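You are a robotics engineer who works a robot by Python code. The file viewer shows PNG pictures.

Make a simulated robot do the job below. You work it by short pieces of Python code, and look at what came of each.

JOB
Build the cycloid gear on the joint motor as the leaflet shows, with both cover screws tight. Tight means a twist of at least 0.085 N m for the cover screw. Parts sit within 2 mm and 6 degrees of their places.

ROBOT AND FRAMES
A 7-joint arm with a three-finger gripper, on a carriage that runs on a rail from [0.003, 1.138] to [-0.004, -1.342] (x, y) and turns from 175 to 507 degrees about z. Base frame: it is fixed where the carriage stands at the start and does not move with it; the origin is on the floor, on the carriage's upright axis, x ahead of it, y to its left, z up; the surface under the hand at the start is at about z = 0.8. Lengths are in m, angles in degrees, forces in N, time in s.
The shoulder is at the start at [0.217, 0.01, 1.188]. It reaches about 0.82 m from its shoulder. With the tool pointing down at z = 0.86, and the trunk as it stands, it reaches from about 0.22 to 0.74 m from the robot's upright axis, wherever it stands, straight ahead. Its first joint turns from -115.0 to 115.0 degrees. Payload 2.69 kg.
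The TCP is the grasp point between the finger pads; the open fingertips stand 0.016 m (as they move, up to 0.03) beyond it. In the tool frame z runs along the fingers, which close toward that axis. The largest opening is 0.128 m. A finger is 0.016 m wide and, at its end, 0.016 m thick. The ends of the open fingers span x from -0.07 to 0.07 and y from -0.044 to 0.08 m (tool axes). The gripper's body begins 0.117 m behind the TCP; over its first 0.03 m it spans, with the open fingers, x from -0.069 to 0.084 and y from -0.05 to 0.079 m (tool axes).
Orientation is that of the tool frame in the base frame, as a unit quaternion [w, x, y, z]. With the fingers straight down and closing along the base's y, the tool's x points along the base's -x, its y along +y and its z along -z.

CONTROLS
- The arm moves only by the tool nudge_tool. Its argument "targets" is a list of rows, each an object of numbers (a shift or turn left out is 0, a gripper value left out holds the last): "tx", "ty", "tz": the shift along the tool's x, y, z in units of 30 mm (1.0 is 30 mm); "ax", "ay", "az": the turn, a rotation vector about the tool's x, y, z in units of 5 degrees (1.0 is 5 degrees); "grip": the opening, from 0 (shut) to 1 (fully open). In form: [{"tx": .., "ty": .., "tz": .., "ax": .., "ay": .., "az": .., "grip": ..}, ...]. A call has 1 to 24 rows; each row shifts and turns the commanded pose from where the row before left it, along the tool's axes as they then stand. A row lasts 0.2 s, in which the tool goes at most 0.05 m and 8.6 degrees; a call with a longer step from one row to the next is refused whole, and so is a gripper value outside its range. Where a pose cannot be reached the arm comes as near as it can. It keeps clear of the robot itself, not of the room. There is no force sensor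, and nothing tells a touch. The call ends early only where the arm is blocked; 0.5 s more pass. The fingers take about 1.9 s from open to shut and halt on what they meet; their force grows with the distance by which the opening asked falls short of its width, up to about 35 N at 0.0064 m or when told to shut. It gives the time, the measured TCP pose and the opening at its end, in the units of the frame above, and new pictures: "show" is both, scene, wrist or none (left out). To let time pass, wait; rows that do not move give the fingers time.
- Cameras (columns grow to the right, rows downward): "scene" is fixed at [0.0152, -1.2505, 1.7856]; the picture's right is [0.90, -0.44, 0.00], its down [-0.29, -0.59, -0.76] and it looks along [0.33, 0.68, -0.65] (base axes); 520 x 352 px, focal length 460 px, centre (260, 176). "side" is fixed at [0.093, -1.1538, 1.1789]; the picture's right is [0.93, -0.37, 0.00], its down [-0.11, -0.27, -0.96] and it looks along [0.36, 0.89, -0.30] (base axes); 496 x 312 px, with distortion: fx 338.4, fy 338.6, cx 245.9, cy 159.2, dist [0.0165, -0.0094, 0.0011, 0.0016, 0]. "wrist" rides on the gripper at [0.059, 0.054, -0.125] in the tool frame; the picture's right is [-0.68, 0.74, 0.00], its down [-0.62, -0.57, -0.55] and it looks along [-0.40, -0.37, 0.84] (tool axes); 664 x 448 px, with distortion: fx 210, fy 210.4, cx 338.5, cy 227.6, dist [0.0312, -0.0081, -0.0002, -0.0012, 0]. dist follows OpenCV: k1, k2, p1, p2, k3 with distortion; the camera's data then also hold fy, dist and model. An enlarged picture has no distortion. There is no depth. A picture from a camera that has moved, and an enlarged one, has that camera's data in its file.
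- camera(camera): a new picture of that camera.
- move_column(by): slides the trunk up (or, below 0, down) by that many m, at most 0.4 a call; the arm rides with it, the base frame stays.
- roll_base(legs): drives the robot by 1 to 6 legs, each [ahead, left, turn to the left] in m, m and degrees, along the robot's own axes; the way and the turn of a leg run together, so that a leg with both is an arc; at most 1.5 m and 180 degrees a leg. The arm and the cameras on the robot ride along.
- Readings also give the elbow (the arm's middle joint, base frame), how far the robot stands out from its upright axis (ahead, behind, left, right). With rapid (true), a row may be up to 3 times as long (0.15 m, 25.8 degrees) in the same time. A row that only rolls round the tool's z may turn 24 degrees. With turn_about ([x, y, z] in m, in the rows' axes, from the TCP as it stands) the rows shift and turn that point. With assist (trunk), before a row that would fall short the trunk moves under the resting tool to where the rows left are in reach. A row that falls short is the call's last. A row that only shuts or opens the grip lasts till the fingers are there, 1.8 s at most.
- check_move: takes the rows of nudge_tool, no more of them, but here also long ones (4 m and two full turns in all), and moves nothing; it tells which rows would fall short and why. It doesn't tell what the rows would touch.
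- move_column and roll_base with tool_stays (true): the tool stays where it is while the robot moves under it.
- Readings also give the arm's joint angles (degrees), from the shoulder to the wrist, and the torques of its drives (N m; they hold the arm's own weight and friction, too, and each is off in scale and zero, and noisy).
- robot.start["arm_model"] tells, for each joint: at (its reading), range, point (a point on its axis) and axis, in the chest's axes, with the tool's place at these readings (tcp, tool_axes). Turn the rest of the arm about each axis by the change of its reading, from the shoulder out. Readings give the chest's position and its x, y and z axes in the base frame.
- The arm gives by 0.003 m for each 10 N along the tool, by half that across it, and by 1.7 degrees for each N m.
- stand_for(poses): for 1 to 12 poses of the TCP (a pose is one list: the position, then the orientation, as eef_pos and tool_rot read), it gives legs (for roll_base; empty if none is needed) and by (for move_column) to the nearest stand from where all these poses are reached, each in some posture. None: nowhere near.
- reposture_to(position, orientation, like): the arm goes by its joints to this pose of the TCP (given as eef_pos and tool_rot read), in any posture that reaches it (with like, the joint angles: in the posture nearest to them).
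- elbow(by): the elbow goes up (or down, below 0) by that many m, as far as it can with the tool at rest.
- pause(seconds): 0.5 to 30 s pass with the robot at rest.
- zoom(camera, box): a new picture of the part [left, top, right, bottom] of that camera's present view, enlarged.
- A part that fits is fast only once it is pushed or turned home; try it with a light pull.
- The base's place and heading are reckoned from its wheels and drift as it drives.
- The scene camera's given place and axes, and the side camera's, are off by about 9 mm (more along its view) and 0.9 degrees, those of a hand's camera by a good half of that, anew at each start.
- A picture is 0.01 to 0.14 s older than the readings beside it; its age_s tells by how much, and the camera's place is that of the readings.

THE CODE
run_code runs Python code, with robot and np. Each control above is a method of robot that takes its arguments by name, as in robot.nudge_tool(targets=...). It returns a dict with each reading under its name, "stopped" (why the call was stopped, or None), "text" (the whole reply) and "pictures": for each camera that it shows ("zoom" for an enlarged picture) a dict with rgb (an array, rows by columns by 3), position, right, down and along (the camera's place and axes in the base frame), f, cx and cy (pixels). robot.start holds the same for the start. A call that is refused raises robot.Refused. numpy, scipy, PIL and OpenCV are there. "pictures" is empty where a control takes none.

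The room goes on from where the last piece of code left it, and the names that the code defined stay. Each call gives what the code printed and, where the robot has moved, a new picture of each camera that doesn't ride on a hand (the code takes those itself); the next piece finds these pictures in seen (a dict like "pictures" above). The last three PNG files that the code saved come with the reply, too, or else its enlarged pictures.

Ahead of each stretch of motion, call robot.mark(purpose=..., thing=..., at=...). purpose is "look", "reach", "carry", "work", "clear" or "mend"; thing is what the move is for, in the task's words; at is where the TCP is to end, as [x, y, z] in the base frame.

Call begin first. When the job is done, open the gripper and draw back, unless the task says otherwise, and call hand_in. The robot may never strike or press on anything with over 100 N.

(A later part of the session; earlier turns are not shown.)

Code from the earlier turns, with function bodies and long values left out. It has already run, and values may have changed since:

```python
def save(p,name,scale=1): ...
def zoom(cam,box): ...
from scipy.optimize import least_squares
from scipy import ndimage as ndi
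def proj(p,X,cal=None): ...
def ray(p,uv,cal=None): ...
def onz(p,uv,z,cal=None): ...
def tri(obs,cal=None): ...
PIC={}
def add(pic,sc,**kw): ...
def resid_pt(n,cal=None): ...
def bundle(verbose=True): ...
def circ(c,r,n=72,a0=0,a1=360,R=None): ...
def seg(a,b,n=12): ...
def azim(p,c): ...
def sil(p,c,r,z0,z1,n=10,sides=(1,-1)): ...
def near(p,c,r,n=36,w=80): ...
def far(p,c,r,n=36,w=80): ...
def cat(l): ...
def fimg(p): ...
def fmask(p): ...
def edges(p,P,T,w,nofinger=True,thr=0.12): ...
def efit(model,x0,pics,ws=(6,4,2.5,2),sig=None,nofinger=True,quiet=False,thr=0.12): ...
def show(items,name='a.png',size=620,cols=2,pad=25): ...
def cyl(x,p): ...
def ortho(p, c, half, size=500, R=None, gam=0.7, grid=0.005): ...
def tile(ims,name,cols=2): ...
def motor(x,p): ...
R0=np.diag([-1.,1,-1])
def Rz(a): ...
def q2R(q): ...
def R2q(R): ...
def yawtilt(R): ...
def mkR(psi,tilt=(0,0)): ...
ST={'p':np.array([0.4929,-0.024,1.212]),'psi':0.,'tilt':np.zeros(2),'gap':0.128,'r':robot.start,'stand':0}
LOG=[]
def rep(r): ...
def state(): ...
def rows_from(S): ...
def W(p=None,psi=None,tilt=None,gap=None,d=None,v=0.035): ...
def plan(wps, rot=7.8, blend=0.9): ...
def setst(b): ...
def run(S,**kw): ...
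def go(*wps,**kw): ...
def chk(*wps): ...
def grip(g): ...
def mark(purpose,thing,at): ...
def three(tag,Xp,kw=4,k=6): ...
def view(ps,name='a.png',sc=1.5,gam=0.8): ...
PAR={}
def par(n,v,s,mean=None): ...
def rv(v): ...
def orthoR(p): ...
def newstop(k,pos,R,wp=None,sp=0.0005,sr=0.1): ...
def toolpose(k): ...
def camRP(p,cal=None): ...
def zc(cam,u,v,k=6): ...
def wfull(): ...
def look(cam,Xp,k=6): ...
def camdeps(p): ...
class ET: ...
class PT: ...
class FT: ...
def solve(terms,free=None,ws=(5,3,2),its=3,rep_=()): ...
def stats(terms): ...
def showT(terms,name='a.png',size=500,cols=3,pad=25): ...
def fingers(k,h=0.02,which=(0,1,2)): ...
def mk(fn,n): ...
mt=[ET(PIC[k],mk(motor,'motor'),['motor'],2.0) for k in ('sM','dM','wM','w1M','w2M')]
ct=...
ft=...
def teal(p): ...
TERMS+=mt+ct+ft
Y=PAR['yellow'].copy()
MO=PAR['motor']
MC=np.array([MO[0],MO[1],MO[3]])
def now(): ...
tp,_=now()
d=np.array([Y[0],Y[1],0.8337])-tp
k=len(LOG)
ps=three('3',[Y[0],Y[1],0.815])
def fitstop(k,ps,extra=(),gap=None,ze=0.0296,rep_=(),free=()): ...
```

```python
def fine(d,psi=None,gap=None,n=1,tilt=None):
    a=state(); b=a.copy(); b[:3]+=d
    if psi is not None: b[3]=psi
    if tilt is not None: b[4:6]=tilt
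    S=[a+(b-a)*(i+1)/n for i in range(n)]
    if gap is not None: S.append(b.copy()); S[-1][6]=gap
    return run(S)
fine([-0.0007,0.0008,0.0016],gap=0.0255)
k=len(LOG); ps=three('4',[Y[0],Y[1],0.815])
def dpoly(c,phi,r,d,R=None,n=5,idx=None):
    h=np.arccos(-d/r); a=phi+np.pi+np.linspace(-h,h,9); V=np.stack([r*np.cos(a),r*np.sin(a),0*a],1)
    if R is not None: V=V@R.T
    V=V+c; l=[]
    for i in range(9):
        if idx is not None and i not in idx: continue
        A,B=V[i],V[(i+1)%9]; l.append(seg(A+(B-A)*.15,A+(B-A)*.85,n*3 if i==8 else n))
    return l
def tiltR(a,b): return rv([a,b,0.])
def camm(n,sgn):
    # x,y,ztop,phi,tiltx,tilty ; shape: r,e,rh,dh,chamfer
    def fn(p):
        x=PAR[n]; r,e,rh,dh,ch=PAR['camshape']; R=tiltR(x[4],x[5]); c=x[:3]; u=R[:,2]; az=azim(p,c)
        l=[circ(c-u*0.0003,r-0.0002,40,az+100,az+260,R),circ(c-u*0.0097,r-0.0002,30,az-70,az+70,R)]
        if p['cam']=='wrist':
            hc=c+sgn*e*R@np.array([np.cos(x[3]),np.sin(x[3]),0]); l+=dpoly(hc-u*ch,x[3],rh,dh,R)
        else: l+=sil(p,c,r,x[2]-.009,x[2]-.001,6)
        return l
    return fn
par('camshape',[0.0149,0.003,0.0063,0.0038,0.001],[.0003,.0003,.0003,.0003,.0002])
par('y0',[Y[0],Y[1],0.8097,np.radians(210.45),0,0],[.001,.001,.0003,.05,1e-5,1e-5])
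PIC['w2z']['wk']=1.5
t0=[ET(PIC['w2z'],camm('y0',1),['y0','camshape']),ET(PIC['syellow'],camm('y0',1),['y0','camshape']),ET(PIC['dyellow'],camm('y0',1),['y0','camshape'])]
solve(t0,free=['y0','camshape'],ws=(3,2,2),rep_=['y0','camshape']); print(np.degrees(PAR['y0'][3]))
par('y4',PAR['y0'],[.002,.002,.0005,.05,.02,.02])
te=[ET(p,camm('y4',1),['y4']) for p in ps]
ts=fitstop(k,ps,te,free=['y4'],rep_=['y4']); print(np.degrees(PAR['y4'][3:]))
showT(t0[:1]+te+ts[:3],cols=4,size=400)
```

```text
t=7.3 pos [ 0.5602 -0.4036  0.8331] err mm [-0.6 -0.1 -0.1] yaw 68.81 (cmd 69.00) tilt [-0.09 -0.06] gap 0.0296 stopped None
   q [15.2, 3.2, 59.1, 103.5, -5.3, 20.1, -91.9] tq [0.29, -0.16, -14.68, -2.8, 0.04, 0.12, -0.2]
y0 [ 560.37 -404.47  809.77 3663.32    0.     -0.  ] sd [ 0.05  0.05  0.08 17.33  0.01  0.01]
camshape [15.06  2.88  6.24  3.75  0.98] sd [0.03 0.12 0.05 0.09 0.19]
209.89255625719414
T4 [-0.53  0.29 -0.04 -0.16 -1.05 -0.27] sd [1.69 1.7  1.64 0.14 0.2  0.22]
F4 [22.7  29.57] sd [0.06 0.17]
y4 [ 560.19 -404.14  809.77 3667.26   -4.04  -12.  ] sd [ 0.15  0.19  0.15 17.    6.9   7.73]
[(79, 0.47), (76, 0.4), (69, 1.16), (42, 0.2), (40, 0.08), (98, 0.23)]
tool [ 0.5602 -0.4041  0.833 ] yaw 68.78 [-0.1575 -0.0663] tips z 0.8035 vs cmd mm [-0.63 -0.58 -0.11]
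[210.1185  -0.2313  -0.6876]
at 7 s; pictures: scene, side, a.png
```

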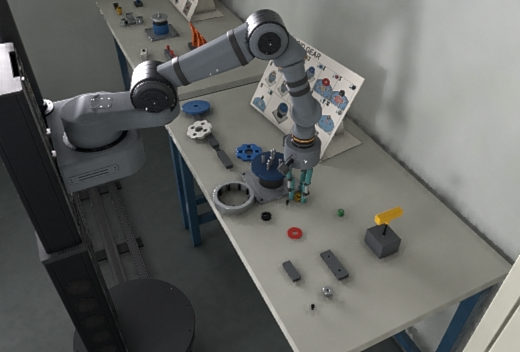

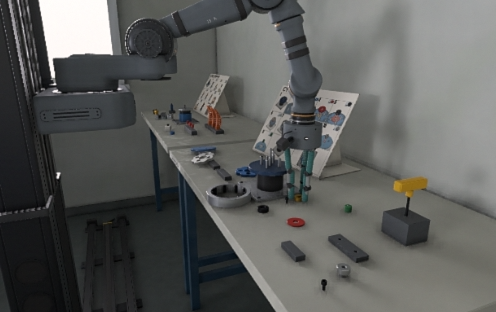

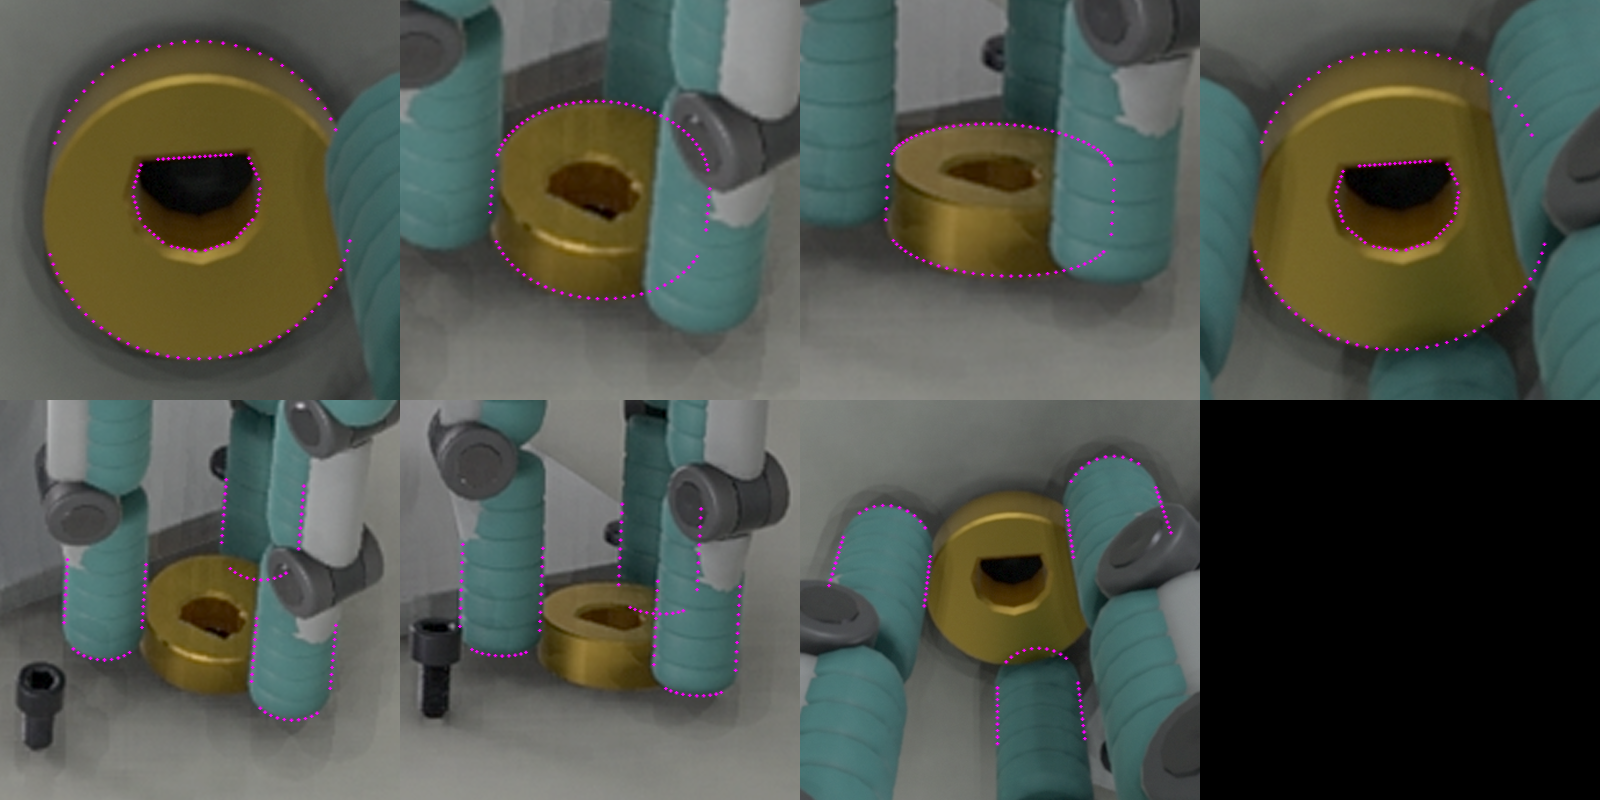

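```python
mark('carry','yellow cam',[MC[0]+0.003,MC[1],0.929])
go(W([0.5605,-0.404,0.93],psi=58),W([0.545,-0.36,0.982],psi=46),W([MC[0]+0.0022,MC[1],0.980],psi=38.9,v=0.03),W([MC[0]+0.0022,MC[1],0.9655],v=0.015))
k=len(LOG); ps=three('5',MC+[0,0,0.025],kw=3.5)
def held(new,old,kold,knew,sig):
    # predict the pose of a held part (x,y,z,phi,tiltx,tilty) at a new stop
    x=PAR[old]; p0,R_0=toolpose(kold); p1,R_1=toolpose(knew); D=R_1@R_0.T
    Rp=D@tiltR(x[4],x[5])@Rz(np.degrees(x[3])); y,t=yawtilt(Rp@R0)
    par(new,np.concatenate([p1+D@(x[:3]-p0),np.radians([y,t[0],t[1]])]),sig)
held('y5','y4',4,k,[.001,.001,.001,.02,.01,.01])
te=[ET(p,camm('y5',1),['y5']) for p in ps]; tm=ET(ps[2],mk(motor,'motor'),['motor'],1.5)
ts=fitstop(k,ps,te+[tm],free=['y5'],rep_=['y5']); print(np.degrees(PAR['y5'][3:]))
showT(te+[tm]+ts[:2],cols=3,size=500); view(ps,'b.png')
```

```text
t=9.5 pos [ 0.5205 -0.3037  0.9677] err mm [-0.  -0.   2.2] yaw 39.05 (cmd 38.90) tilt [ 0.15 -0.07] gap 0.0296 stopped None
   q [2.9, 6.3, 29.8, 124.0, -7.7, 30.4, -55.9] tq [1.1, -0.1, -11.83, -3.31, 0.19, 0.06, -0.26]
T5 [-0.44  0.98  0.42 -0.57 -0.53 -0.75] sd [1.38 1.25 1.51 0.09 0.12 0.17]
F5 [22.52 29.23] sd [0.07 0.19]
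y5 [  519.55  -304.03   942.71 -3143.74     0.23   -13.25] sd [ 0.09  0.1   0.1  14.34  6.51  6.38]
[(81, 0.34), (84, 0.41), (60, 1.14), (43, 0.56), (35, 0.3), (97, 0.26), (113, 0.54)]
tool [ 0.5194 -0.304   0.9661] yaw 39.11 [0.0689 0.0813] tips z 0.9369 vs cmd mm [-1.08 -0.36  0.62]
[-180.1232    0.0131   -0.7593]
at 10 s; pictures: scene, side, a.png, b.png
```

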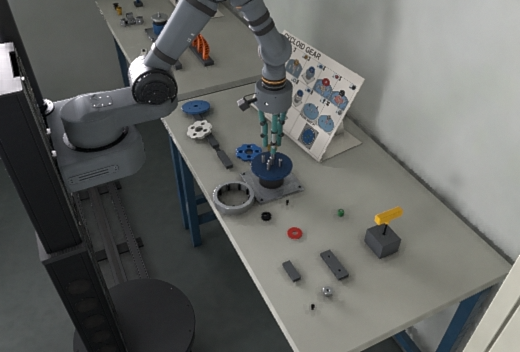

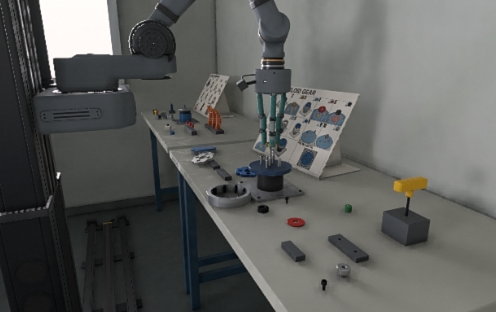

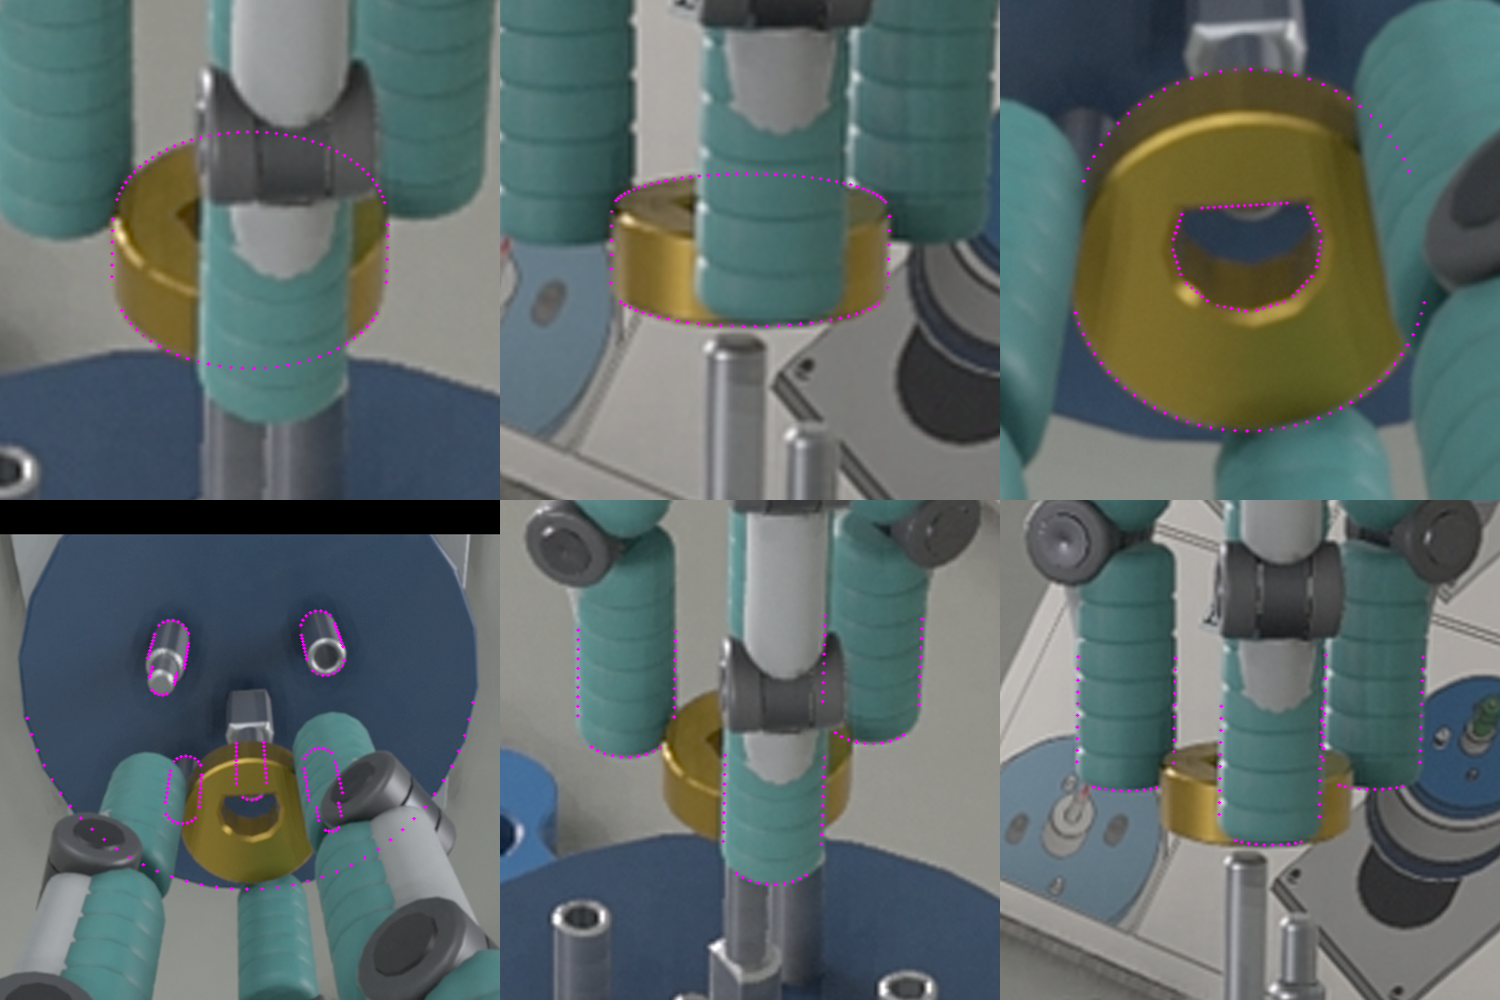

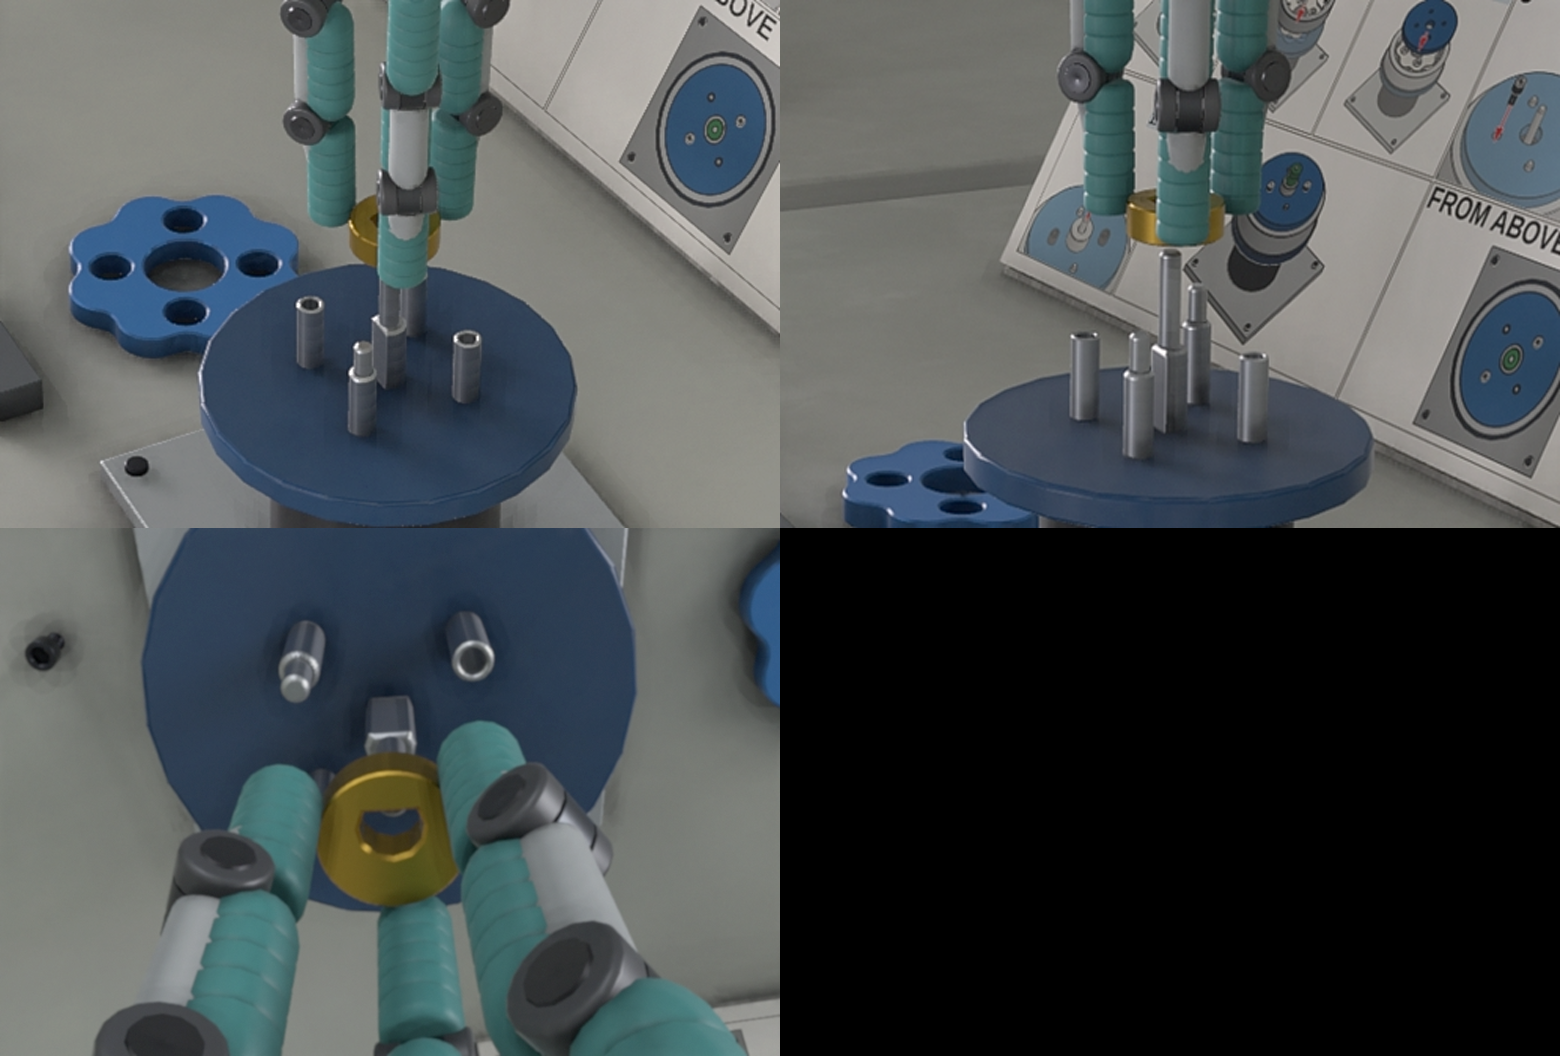

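```python
go(W(d=[0.0007,0.0003,-0.016],v=0.012),W(d=[0.0008,0,-0.015],v=0.008))
k=len(LOG); ps=three('6',MC+[0,0,0.005],kw=3.5)
held('y6','y5',5,k,[.001,.001,.001,.02,.01,.01])
te=[ET(p,camm('y6',1),['y6']) for p in ps]; tm=ET(ps[2],mk(motor,'motor'),['motor'],1.5)
ts=fitstop(k,ps,te+[tm],free=['y6'],rep_=['y6']); print(np.degrees(PAR['y6'][3:]))
showT(te+[tm],cols=2,size=600)
```

```text
t=10.9 pos [ 0.5215 -0.3041  0.935 ] err mm [-0.5 -0.7  0.5] yaw 39.05 (cmd 38.90) tilt [ 0.15 -0.07] gap 0.0296 stopped None
   q [2.7, 6.7, 35.6, 124.0, -5.9, 23.7, -54.3] tq [0.58, -0.12, -12.38, -2.77, 0.17, 0.06, -0.23]
T6 [-0.46  0.17  0.74 -0.04 -0.95 -0.14] sd [1.31 1.42 1.45 0.08 0.07 0.15]
F6 [22.6  29.42] sd [0.08 0.18]
y6 [ 521.47 -304.57  911.31 3132.94   -0.39  -28.28] sd [ 0.08  0.08  0.1  15.09  6.75  6.6 ]
[(82, 0.38), (83, 0.58), (40, 1.1), (43, 0.32), (33, 0.35), (93, 0.46), (120, 0.34)]
tool [ 0.5215 -0.3045  0.9346] yaw 39.11 [ 0.0458 -0.0524] tips z 0.9052 vs cmd mm [-0.5 -1.1  0.1]
[179.5043  -0.0223  -1.6205]
at 11 s; pictures: scene, side, a.png
```

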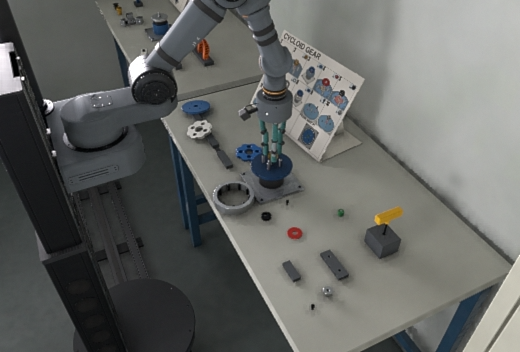

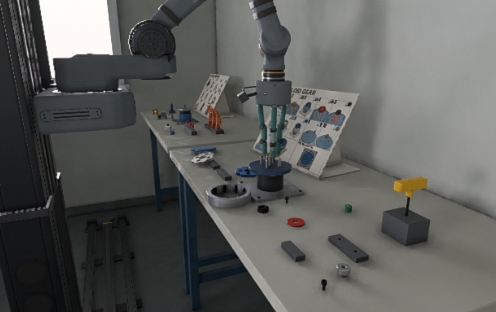

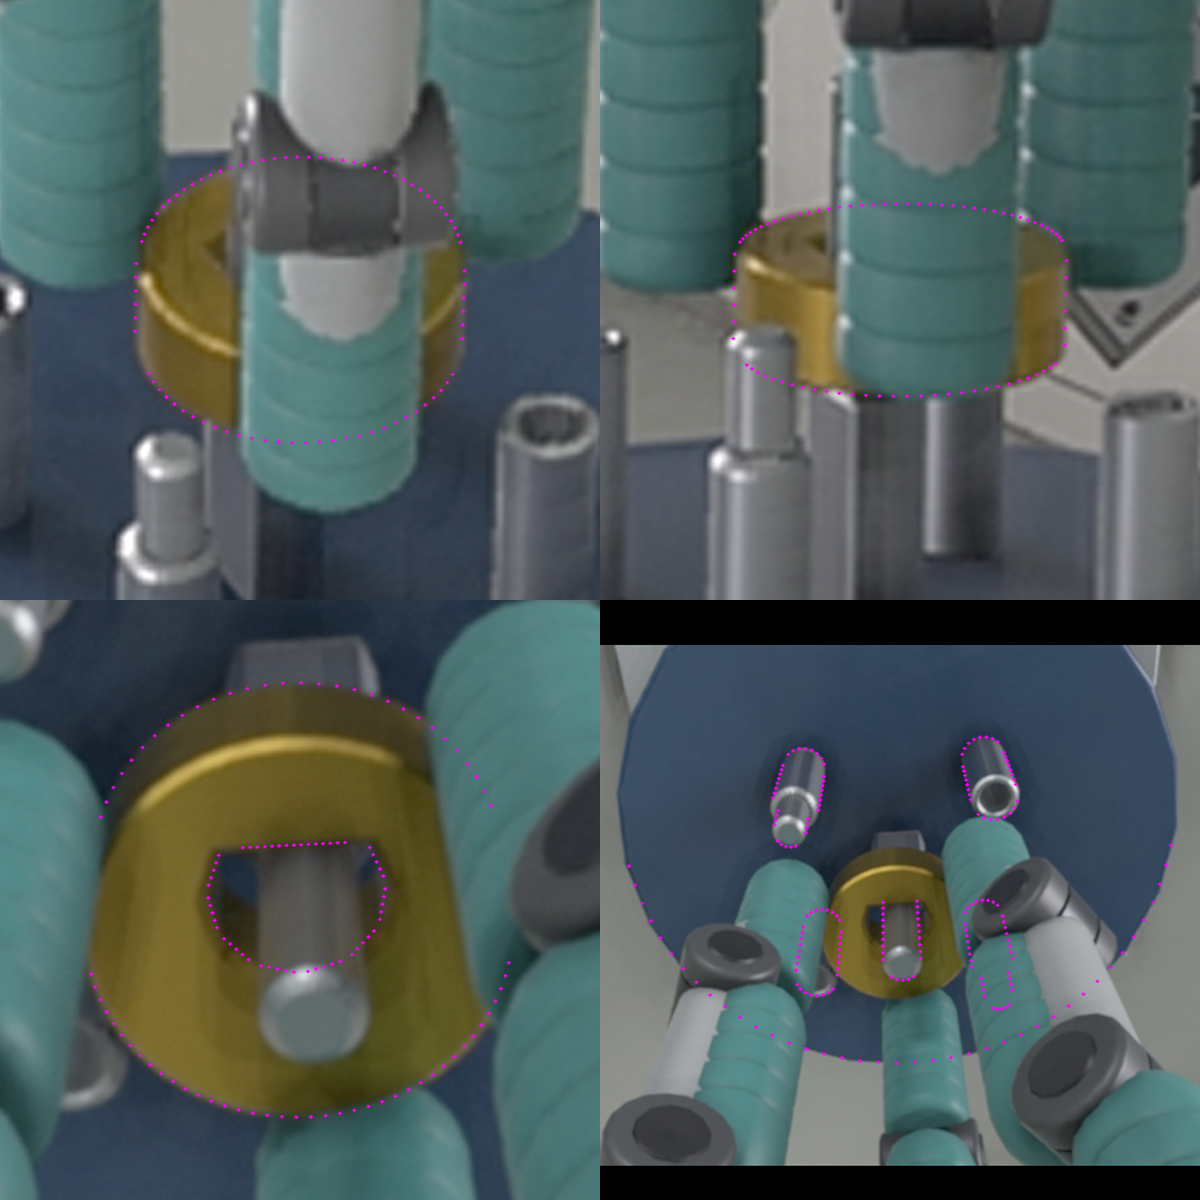

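```python
go(W(d=[-0.0002,0.0009,-0.001],v=0.003),W(d=[0,0,-0.0045],v=0.003))
k=len(LOG); ps=three('7',MC+[0,0,0.005],kw=3.5)
held('y7','y6',6,k,[.001,.001,.001,.02,.01,.01])
te=[ET(p,camm('y7',1),['y7']) for p in ps]; tm=ET(ps[2],mk(motor,'motor'),['motor'],1.5)
ts=fitstop(k,ps,te+[tm],free=['y7'],rep_=['y7']); print(np.degrees(PAR['y7'][3:]))
showT(te+[tm],cols=2,size=500)
```

```text
t=11.8 pos [ 0.5212 -0.3049  0.9292] err mm [-0.6 -2.4  0.2] yaw 39.05 (cmd 38.90) tilt [ 0.15 -0.07] gap 0.0296 stopped None
   q [2.6, 6.8, 36.5, 124.2, -5.5, 22.4, -54.0] tq [0.84, -0.1, -12.13, -2.56, 0.17, 0.11, -0.28]
T7 [-0.01 -0.49  0.62 -0.03  0.04  0.35] sd [1.32 1.5  1.48 0.08 0.06 0.16]
F7 [22.62 28.98] sd [0.08 0.2 ]
y7 [ 520.83 -304.1   906.32 3135.53    2.47  -33.88] sd [ 0.09  0.08  0.11 15.87  7.16  6.62]
[(82, 0.46), (83, 0.37), (32, 1.46), (41, 0.58), (33, 0.45), (80, 0.5), (112, 0.36)]
tool [ 0.5211 -0.3041  0.9293] yaw 39.17 [ 0.0494 -0.0638] tips z 0.9003 vs cmd mm [-0.75 -1.56  0.3 ]
[179.6528   0.1416  -1.9409]
at 12 s; pictures: scene, side, a.png
```

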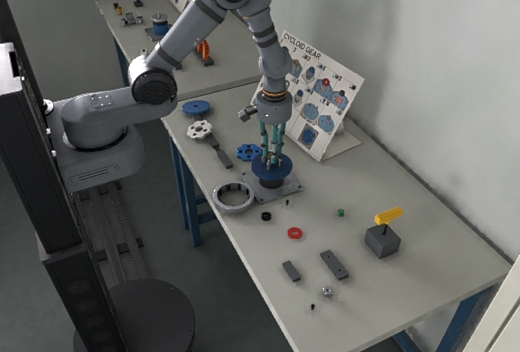

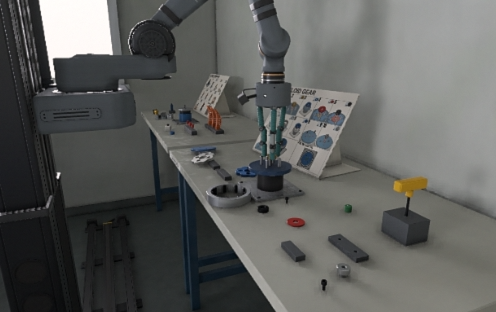

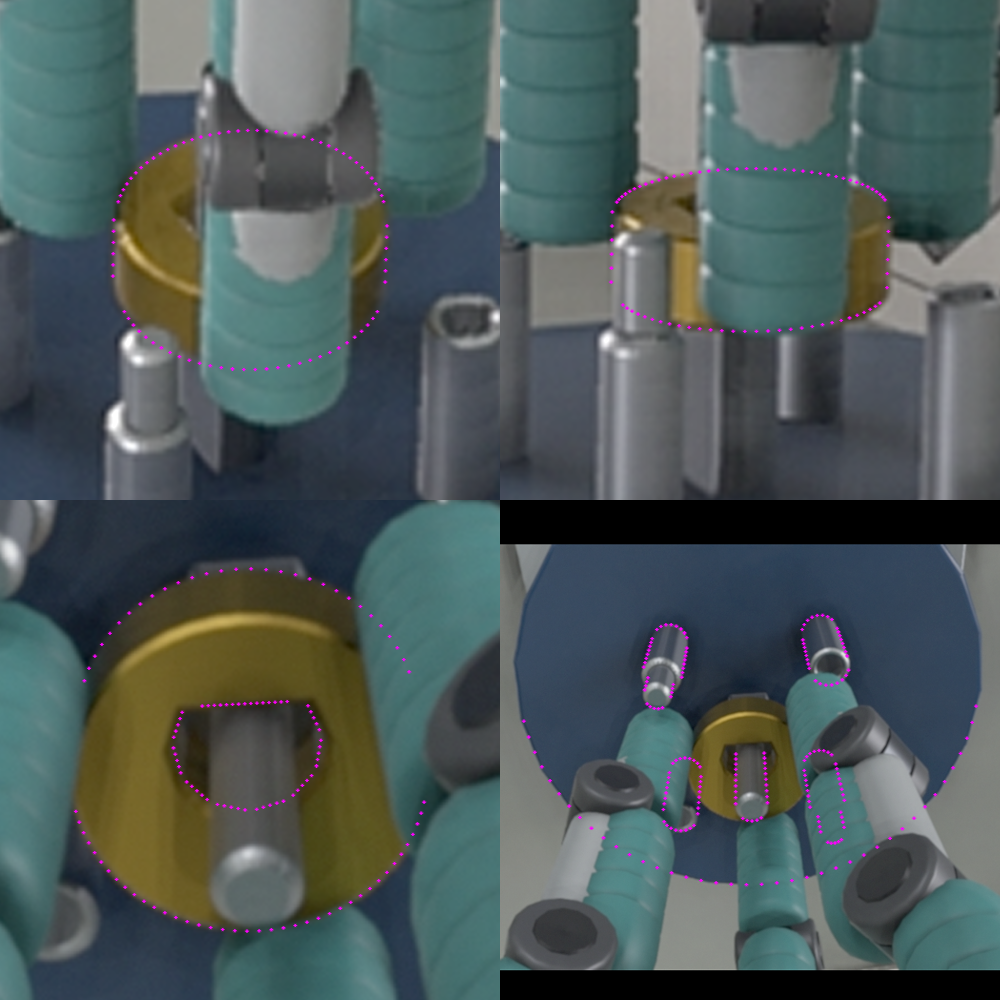

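```python
mark('clear','yellow cam',ST['p'])
grip(0.035)
k=len(LOG); ps=three('8',MC+[0,0,-0.005],kw=3.5); view(ps)
```

```text
t=12.3 pos [ 0.521  -0.305   0.9294] err mm [-0.8 -2.5  0.4] yaw 39.05 (cmd 38.90) tilt [ 0.15 -0.07] gap 0.0343 stopped None
   q [2.6, 6.7, 36.5, 124.2, -5.5, 22.4, -54.1] tq [0.57, -0.24, -11.65, -2.72, 0.1, 0.18, -0.22]
at 12 s; pictures: scene, side, a.png
```

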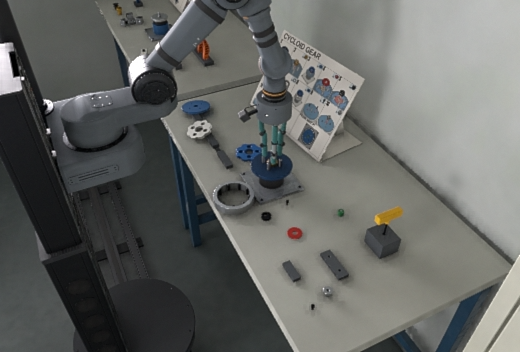

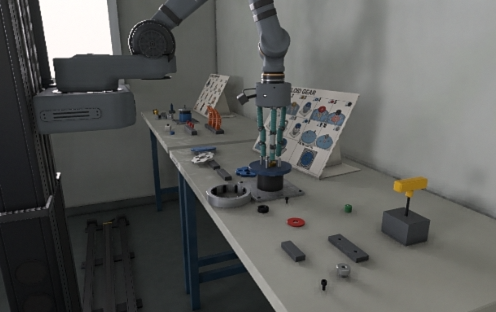

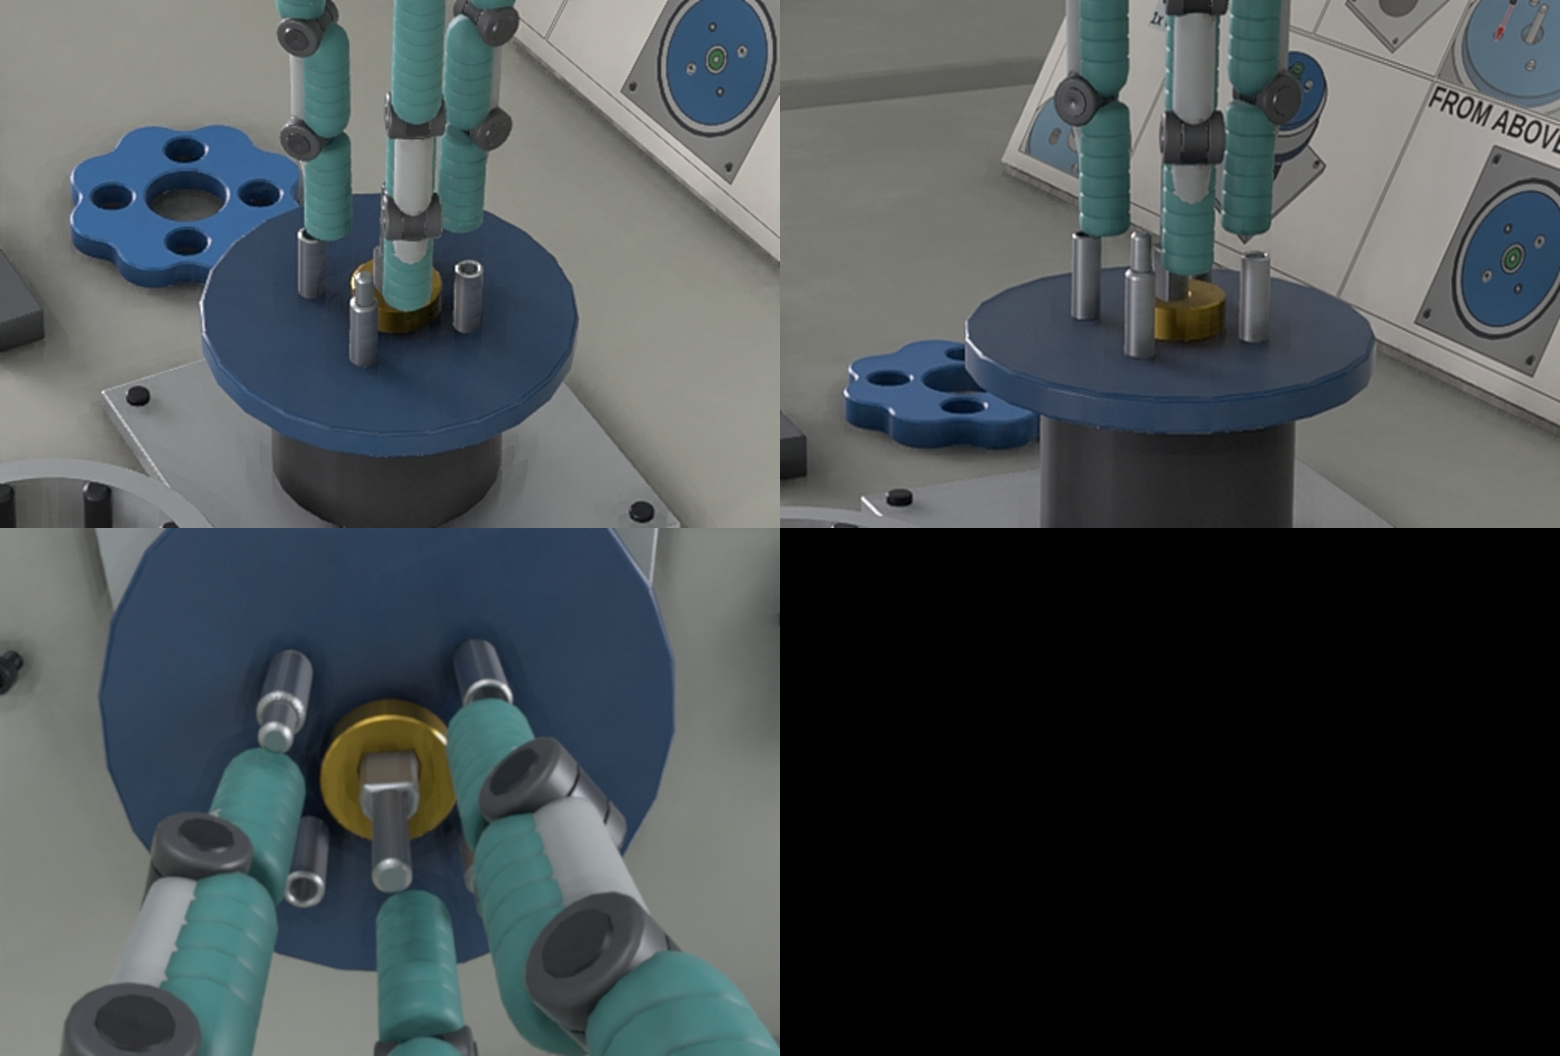

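```python
par('y8',[MC[0]+.003,MC[1],0.8853,np.pi,0,0],[.001,.001,.002,.02,.005,.005])
te=[ET(p,camm('y8',1),['y8']) for p in ps]; tm=ET(ps[2],mk(motor,'motor'),['motor'],1.5)
ts=fitstop(k,ps,te+[tm],free=['y8'],rep_=['y8'])
def lobe_r(a,sh): return sh[0]+sh[1]*np.cos(8*a)+sh[2]*np.cos(16*a)+sh[3]*np.cos(24*a)
def disc(n,off,holes=True,bottom=True):
    # x,y,ztop,phi(hole direction),tiltx,tilty ; lobes at phi+off
    def fn(p):
        x=PAR[n]; sh=PAR['dshape']; R=tiltR(x[4],x[5]); c=x[:3]; u=R[:,2]; az=np.radians(azim(p,c)); th=sh[7]
        def outl(a,dz):
            f=lambda a:np.stack([lobe_r(a-x[3]-off,sh)*np.cos(a),lobe_r(a-x[3]-off,sh)*np.sin(a),0*a+dz],1)
            A=f(a); T=f(a+1e-4)-A; T/=np.linalg.norm(T,axis=1,keepdims=True); return c+A@R.T,T@R.T
        l=[outl(az+np.pi+np.radians(np.linspace(-80,80,70)),-0.0003)]
        if bottom: l.append(outl(az+np.radians(np.linspace(-65,65,56)),-th+0.0003))
        if holes:
            l.append(circ(c-u*0.0005,sh[4],30,R=R))
            for i in range(4):
                a=x[3]+i*np.pi/2; l.append(circ(c-u*0.0005+R@np.array([np.cos(a),np.sin(a),0])*sh[5],sh[6],16,R=R))
        return l
    return fn
par('dshape',[0.0415,0.003,-0.0005,0,0.0153,0.0275,0.008,0.0095],[.002,.001,.0005,.0003,.001,.0005,.001,.001])
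bc=PAR['p_blc']; v=PAR['p_bl1']-PAR['p_bl3']
par('b0',[bc[0],bc[1],0.8092,np.arctan2(v[1],v[0]),0,0],[.002,.002,.001,.05,1e-5,1e-5])
PIC['sBl']=look('scene',bc); PIC['dBl']=look('side',bc)
tb=[ET(PIC[n],disc('b0',np.pi/8),['b0','dshape']) for n in ('sBl','dBl','wA','w1B')]
solve(tb,free=['b0','dshape'],ws=(8,5,3,2),rep_=['b0','dshape']); stats(tb); print(np.degrees(PAR['b0'][3]))
showT(tb,cols=2,size=600)
```

```text
T8 [ 0.14 -0.12  0.19  0.15  0.01 -0.09] sd [1.32 1.52 1.38 0.08 0.06 0.16]
F8 [25.56 29.36] sd [0.08 0.17]
y8 [ 521.14 -303.53  885.03 3137.76    2.55    0.69] sd [ 0.08  0.07  0.08 15.54  4.27  4.17]
[(85, 0.42), (89, 0.59), (45, 1.29), (60, 0.44), (63, 0.3), (95, 0.61), (126, 0.3)]
tool [ 0.5211 -0.3042  0.9291] yaw 39.14 [ 0.0677 -0.0584] tips z 0.8998 vs cmd mm [-0.73 -1.67  0.13]
b0 [ 516.64 -143.49  809.24 1147.54   -0.      0.  ] sd [0.04 0.04 0.06 1.63 0.01 0.01]
dshape [42.72  2.8  -0.38  0.01 15.1  27.55  7.49  9.74] sd [0.04 0.05 0.05 0.05 0.06 0.06 0.04 0.11]
[(196, 0.39), (155, 0.36), (219, 0.34), (216, 0.46)]
65.74905620136252
at 12 s; pictures: a.png
```

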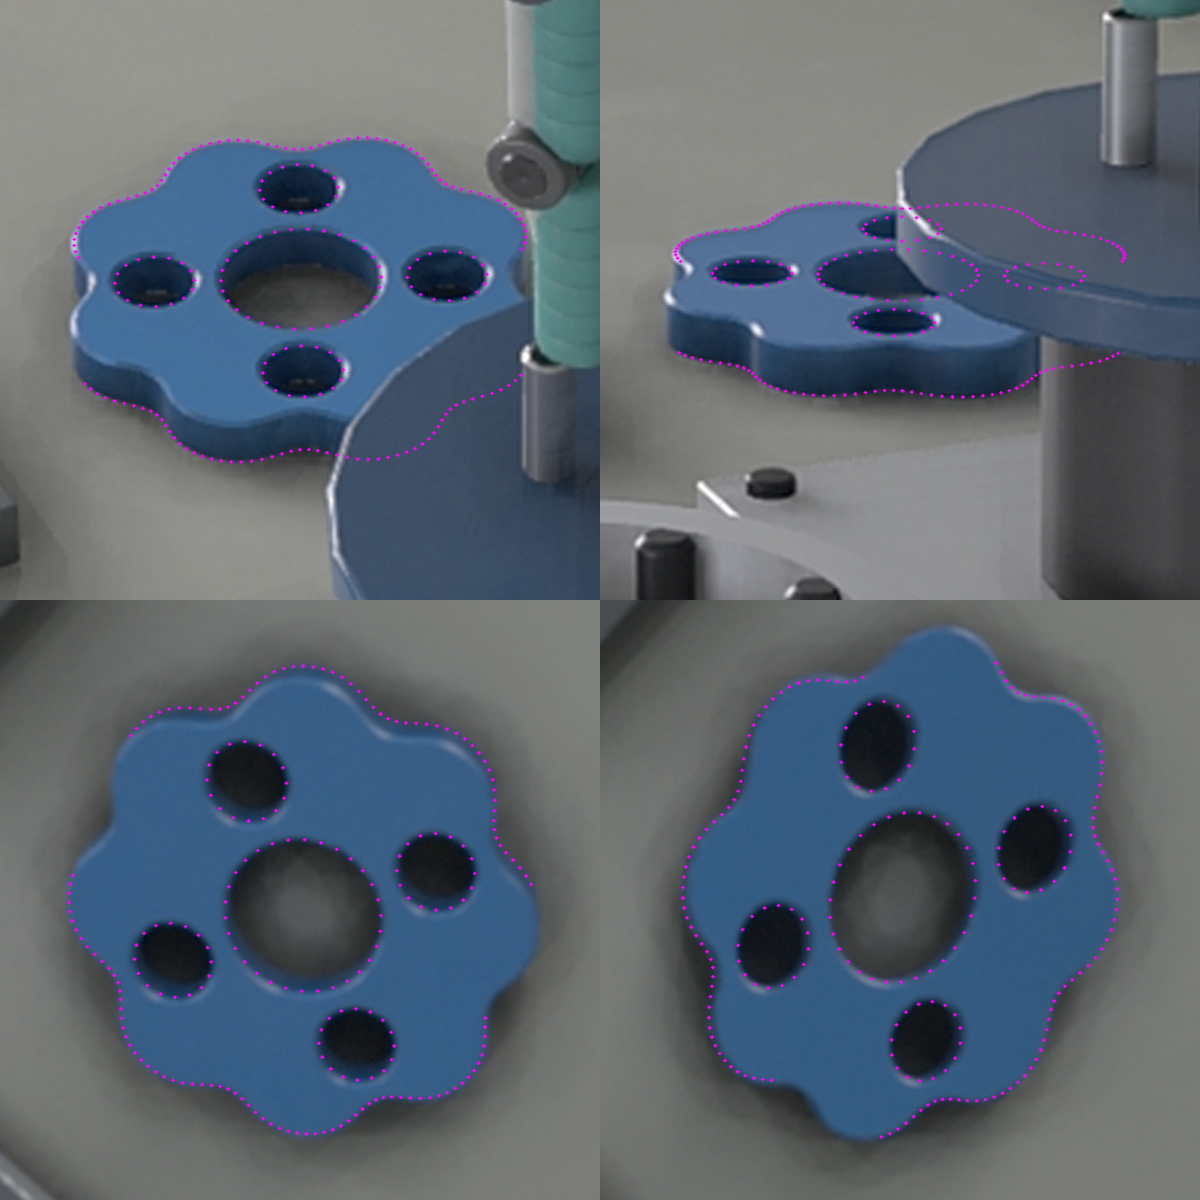

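```python
sh=PAR['dshape']; aa=np.radians(np.arange(0,360,0.05)); OUT=np.stack([lobe_r(aa,sh)*np.cos(aa),lobe_r(aa,sh)*np.sin(aa)],1)  # lobe at angle 0
def nest(al):
    def f(x):
        return [np.linalg.norm(OUT-(x[1:]+x[0]*np.array([np.cos(np.radians(al+120*i)),np.sin(np.radians(al+120*i))])),axis=1).min()-0.0079 for i in range(3)]
    return least_squares(lambda x:np.array(f(x/1000))*1000,[54,0,0],diff_step=None).x
for al in np.arange(-7.5,23,1.5): print(al,np.round(nest(al),2))
for n in ('bar1','bar2','b1'): print(n,PAR['p_'+n])
```

```text
-7.5 [50.35  1.1  -2.66]
-6.0 [50.45  1.57 -2.26]
-4.5 [50.52  1.95 -1.76]
-3.0 [50.57  2.22 -1.21]
-1.5 [50.6   2.38 -0.61]
0.0 [50.61  2.43 -0.  ]
1.5 [50.6   2.38  0.61]
3.0 [50.57  2.22  1.21]
4.5 [50.52  1.95  1.76]
6.0 [50.45  1.57  2.26]
7.5 [50.35  1.1   2.66]
9.0 [50.45  0.48  2.71]
10.5 [50.52 -0.13  2.62]
12.0 [50.57 -0.71  2.42]
13.5 [50.6  -1.25  2.12]
15.0 [50.61 -1.72  1.72]
16.5 [50.6  -2.12  1.25]
18.0 [50.57 -2.42  0.71]
19.5 [50.52 -2.62  0.13]
21.0 [50.45 -2.71 -0.48]
22.5 [50.35 -2.66 -1.1 ]
bar1 [ 0.4172 -0.185   0.8128]
bar2 [ 0.4399 -0.1853  0.8128]
b1 [ 0.4534 -0.2384  0.8096]
at 12 s; pictures: none, as the robot has not moved
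```

```python
def zext(gap): r=gap/2+0.008; return 0.0299-(0.065-np.sqrt(0.065**2-(r-0.032)**2))
OFF=np.array([-0.0007,-0.0007,0.0005])
def ud(a): return np.array([np.cos(np.radians(a)),np.sin(np.radians(a)),0])
B=PAR['b0'].copy(); tgt=np.array([B[0],B[1],0.8290])-0.00288*ud(110.75)
mark('reach','blue cycloid disc',tgt)
go(W(d=[0,0,0.025],v=0.025),W([MC[0],MC[1]+0.02,0.985],psi=35,gap=0.098),W(tgt-OFF+[0,-0.01,0.125],psi=23),W(tgt-OFF+[0,0,0.04],psi=20.6,v=0.03),W(tgt-OFF,v=0.018))
k=len(LOG); ps=three('9',B[:3],kw=2.5)
te=[ET(ps[2],disc('b0',np.pi/8),['b0'])]
ts=fitstop(k,ps,te,ze=zext(0.098)); print('to go',(tgt-toolpose(k)[0])*1000); showT(ts,cols=2,size=500)
```

```text
t=15.1 pos [ 0.518  -0.1465  0.8269] err mm [-0.4 -1.  -1.6] yaw 20.62 (cmd 20.60) tilt [0. 0.] gap 0.098 stopped None
   q [-17.1, 7.1, 56.5, 118.5, -2.1, 5.8, -11.4] tq [0.53, -0.09, -13.01, -1.84, 0.18, 0.05, -0.25]
T9 [ 0.62  1.1   0.37  0.27 -0.33 -0.28] sd [1.47 1.47 1.09 0.06 0.05 0.1 ]
F9 [57.32 23.9 ] sd [0.08 0.16]
[(90, 0.59), (51, 0.5), (77, 0.59), (215, 0.44)]
tool [ 0.5184 -0.1468  0.8273] yaw 20.70 [-0.0105  0.0953] tips z 0.8034 vs cmd mm [ 0.02 -1.28 -1.24]
to go [-0.7188  0.5814  1.7433]
at 15 s; pictures: scene, side, a.png
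```

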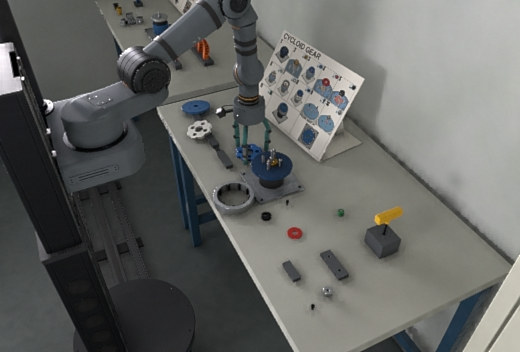

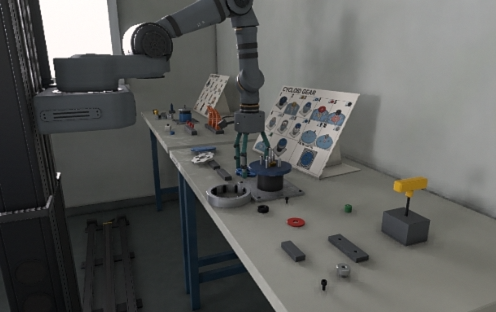

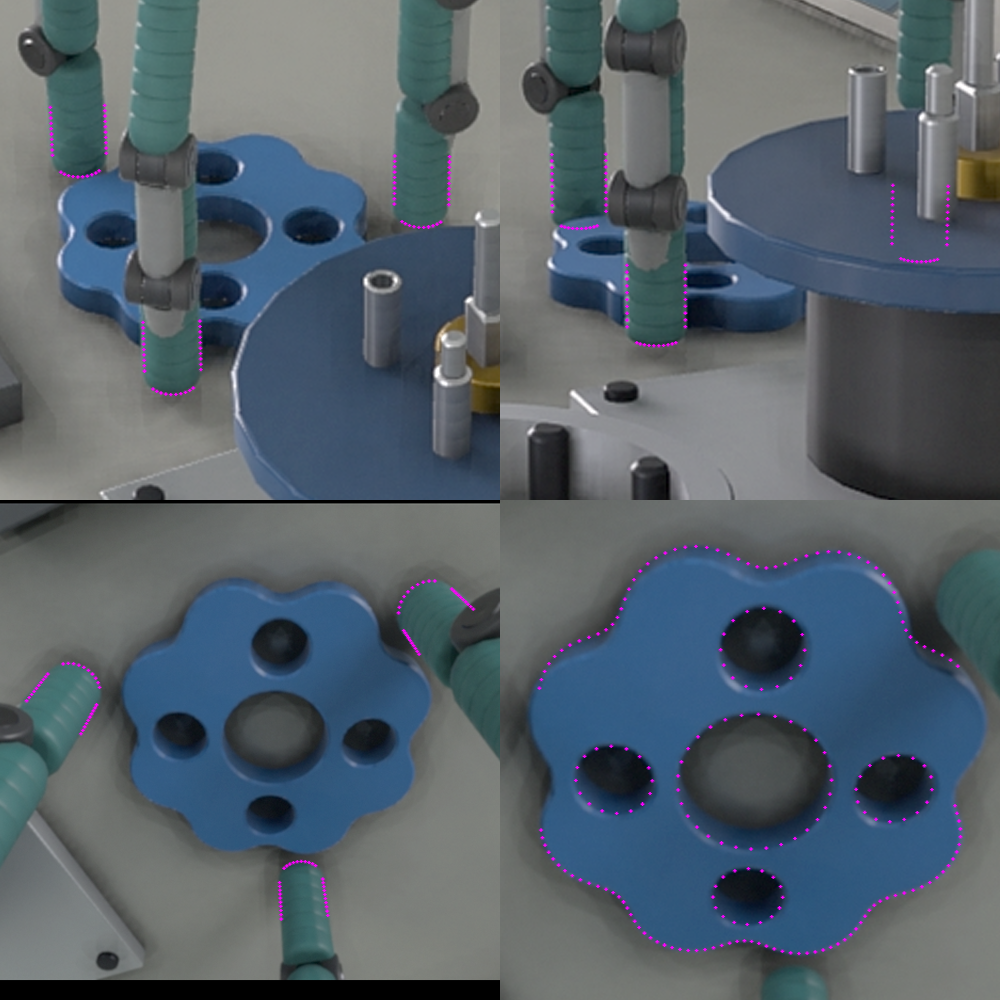

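```python
def zext(gap): r=gap/2+0.008; return 0.0297-(0.081-np.sqrt(0.081**2-(r-0.027)**2))
grip(0.080)
k=len(LOG); ps=three('10',B[:3],kw=2.5)
par('b10',B,[.002,.002,.0005,.03,.005,.005])
te=[ET(p,disc('b10',np.pi/8),['b10']) for p in ps]
ts=fitstop(k,ps,te,ze=zext(0.085),free=['b10'],rep_=['b10']); print(np.degrees(PAR['b10'][3:]), (PAR['b10'][:3]-toolpose(k)[0])*1000)
```

```text
t=16.3 pos [ 0.5179 -0.1464  0.827 ] err mm [-0.5 -0.9 -1.5] yaw 20.62 (cmd 20.60) tilt [-0.11 -0.02] gap 0.0847 stopped None
   q [-17.1, 7.2, 56.5, 118.5, -2.3, 5.8, -11.1] tq [0.99, -0.23, -13.26, -1.76, 0.18, 0.24, -0.28]
T10 [ 0.6   0.27  0.58 -0.03 -0.21 -0.58] sd [1.56 1.57 1.39 0.11 0.2  0.17]
F10 [50.34 26.14] sd [0.09 0.21]
b10 [ 516.61 -143.83  809.24 1141.82   -3.68    1.85] sd [0.1  0.2  0.13 2.01 1.89 1.99]
[(79, 0.43), (53, 0.65), (70, 0.87), (144, 0.25), (111, 0.44), (202, 0.35)]
tool [ 0.518  -0.1465  0.8271] yaw 20.71 [-0.0789  0.0313] tips z 0.8009 vs cmd mm [-0.37 -1.04 -1.44]
[65.4216 -0.2109  0.1061] [ -1.376    2.6928 -17.8188]
at 16 s; pictures: scene, side, 131_zoom.png, 133_zoom.png, 135_zoom.png
```

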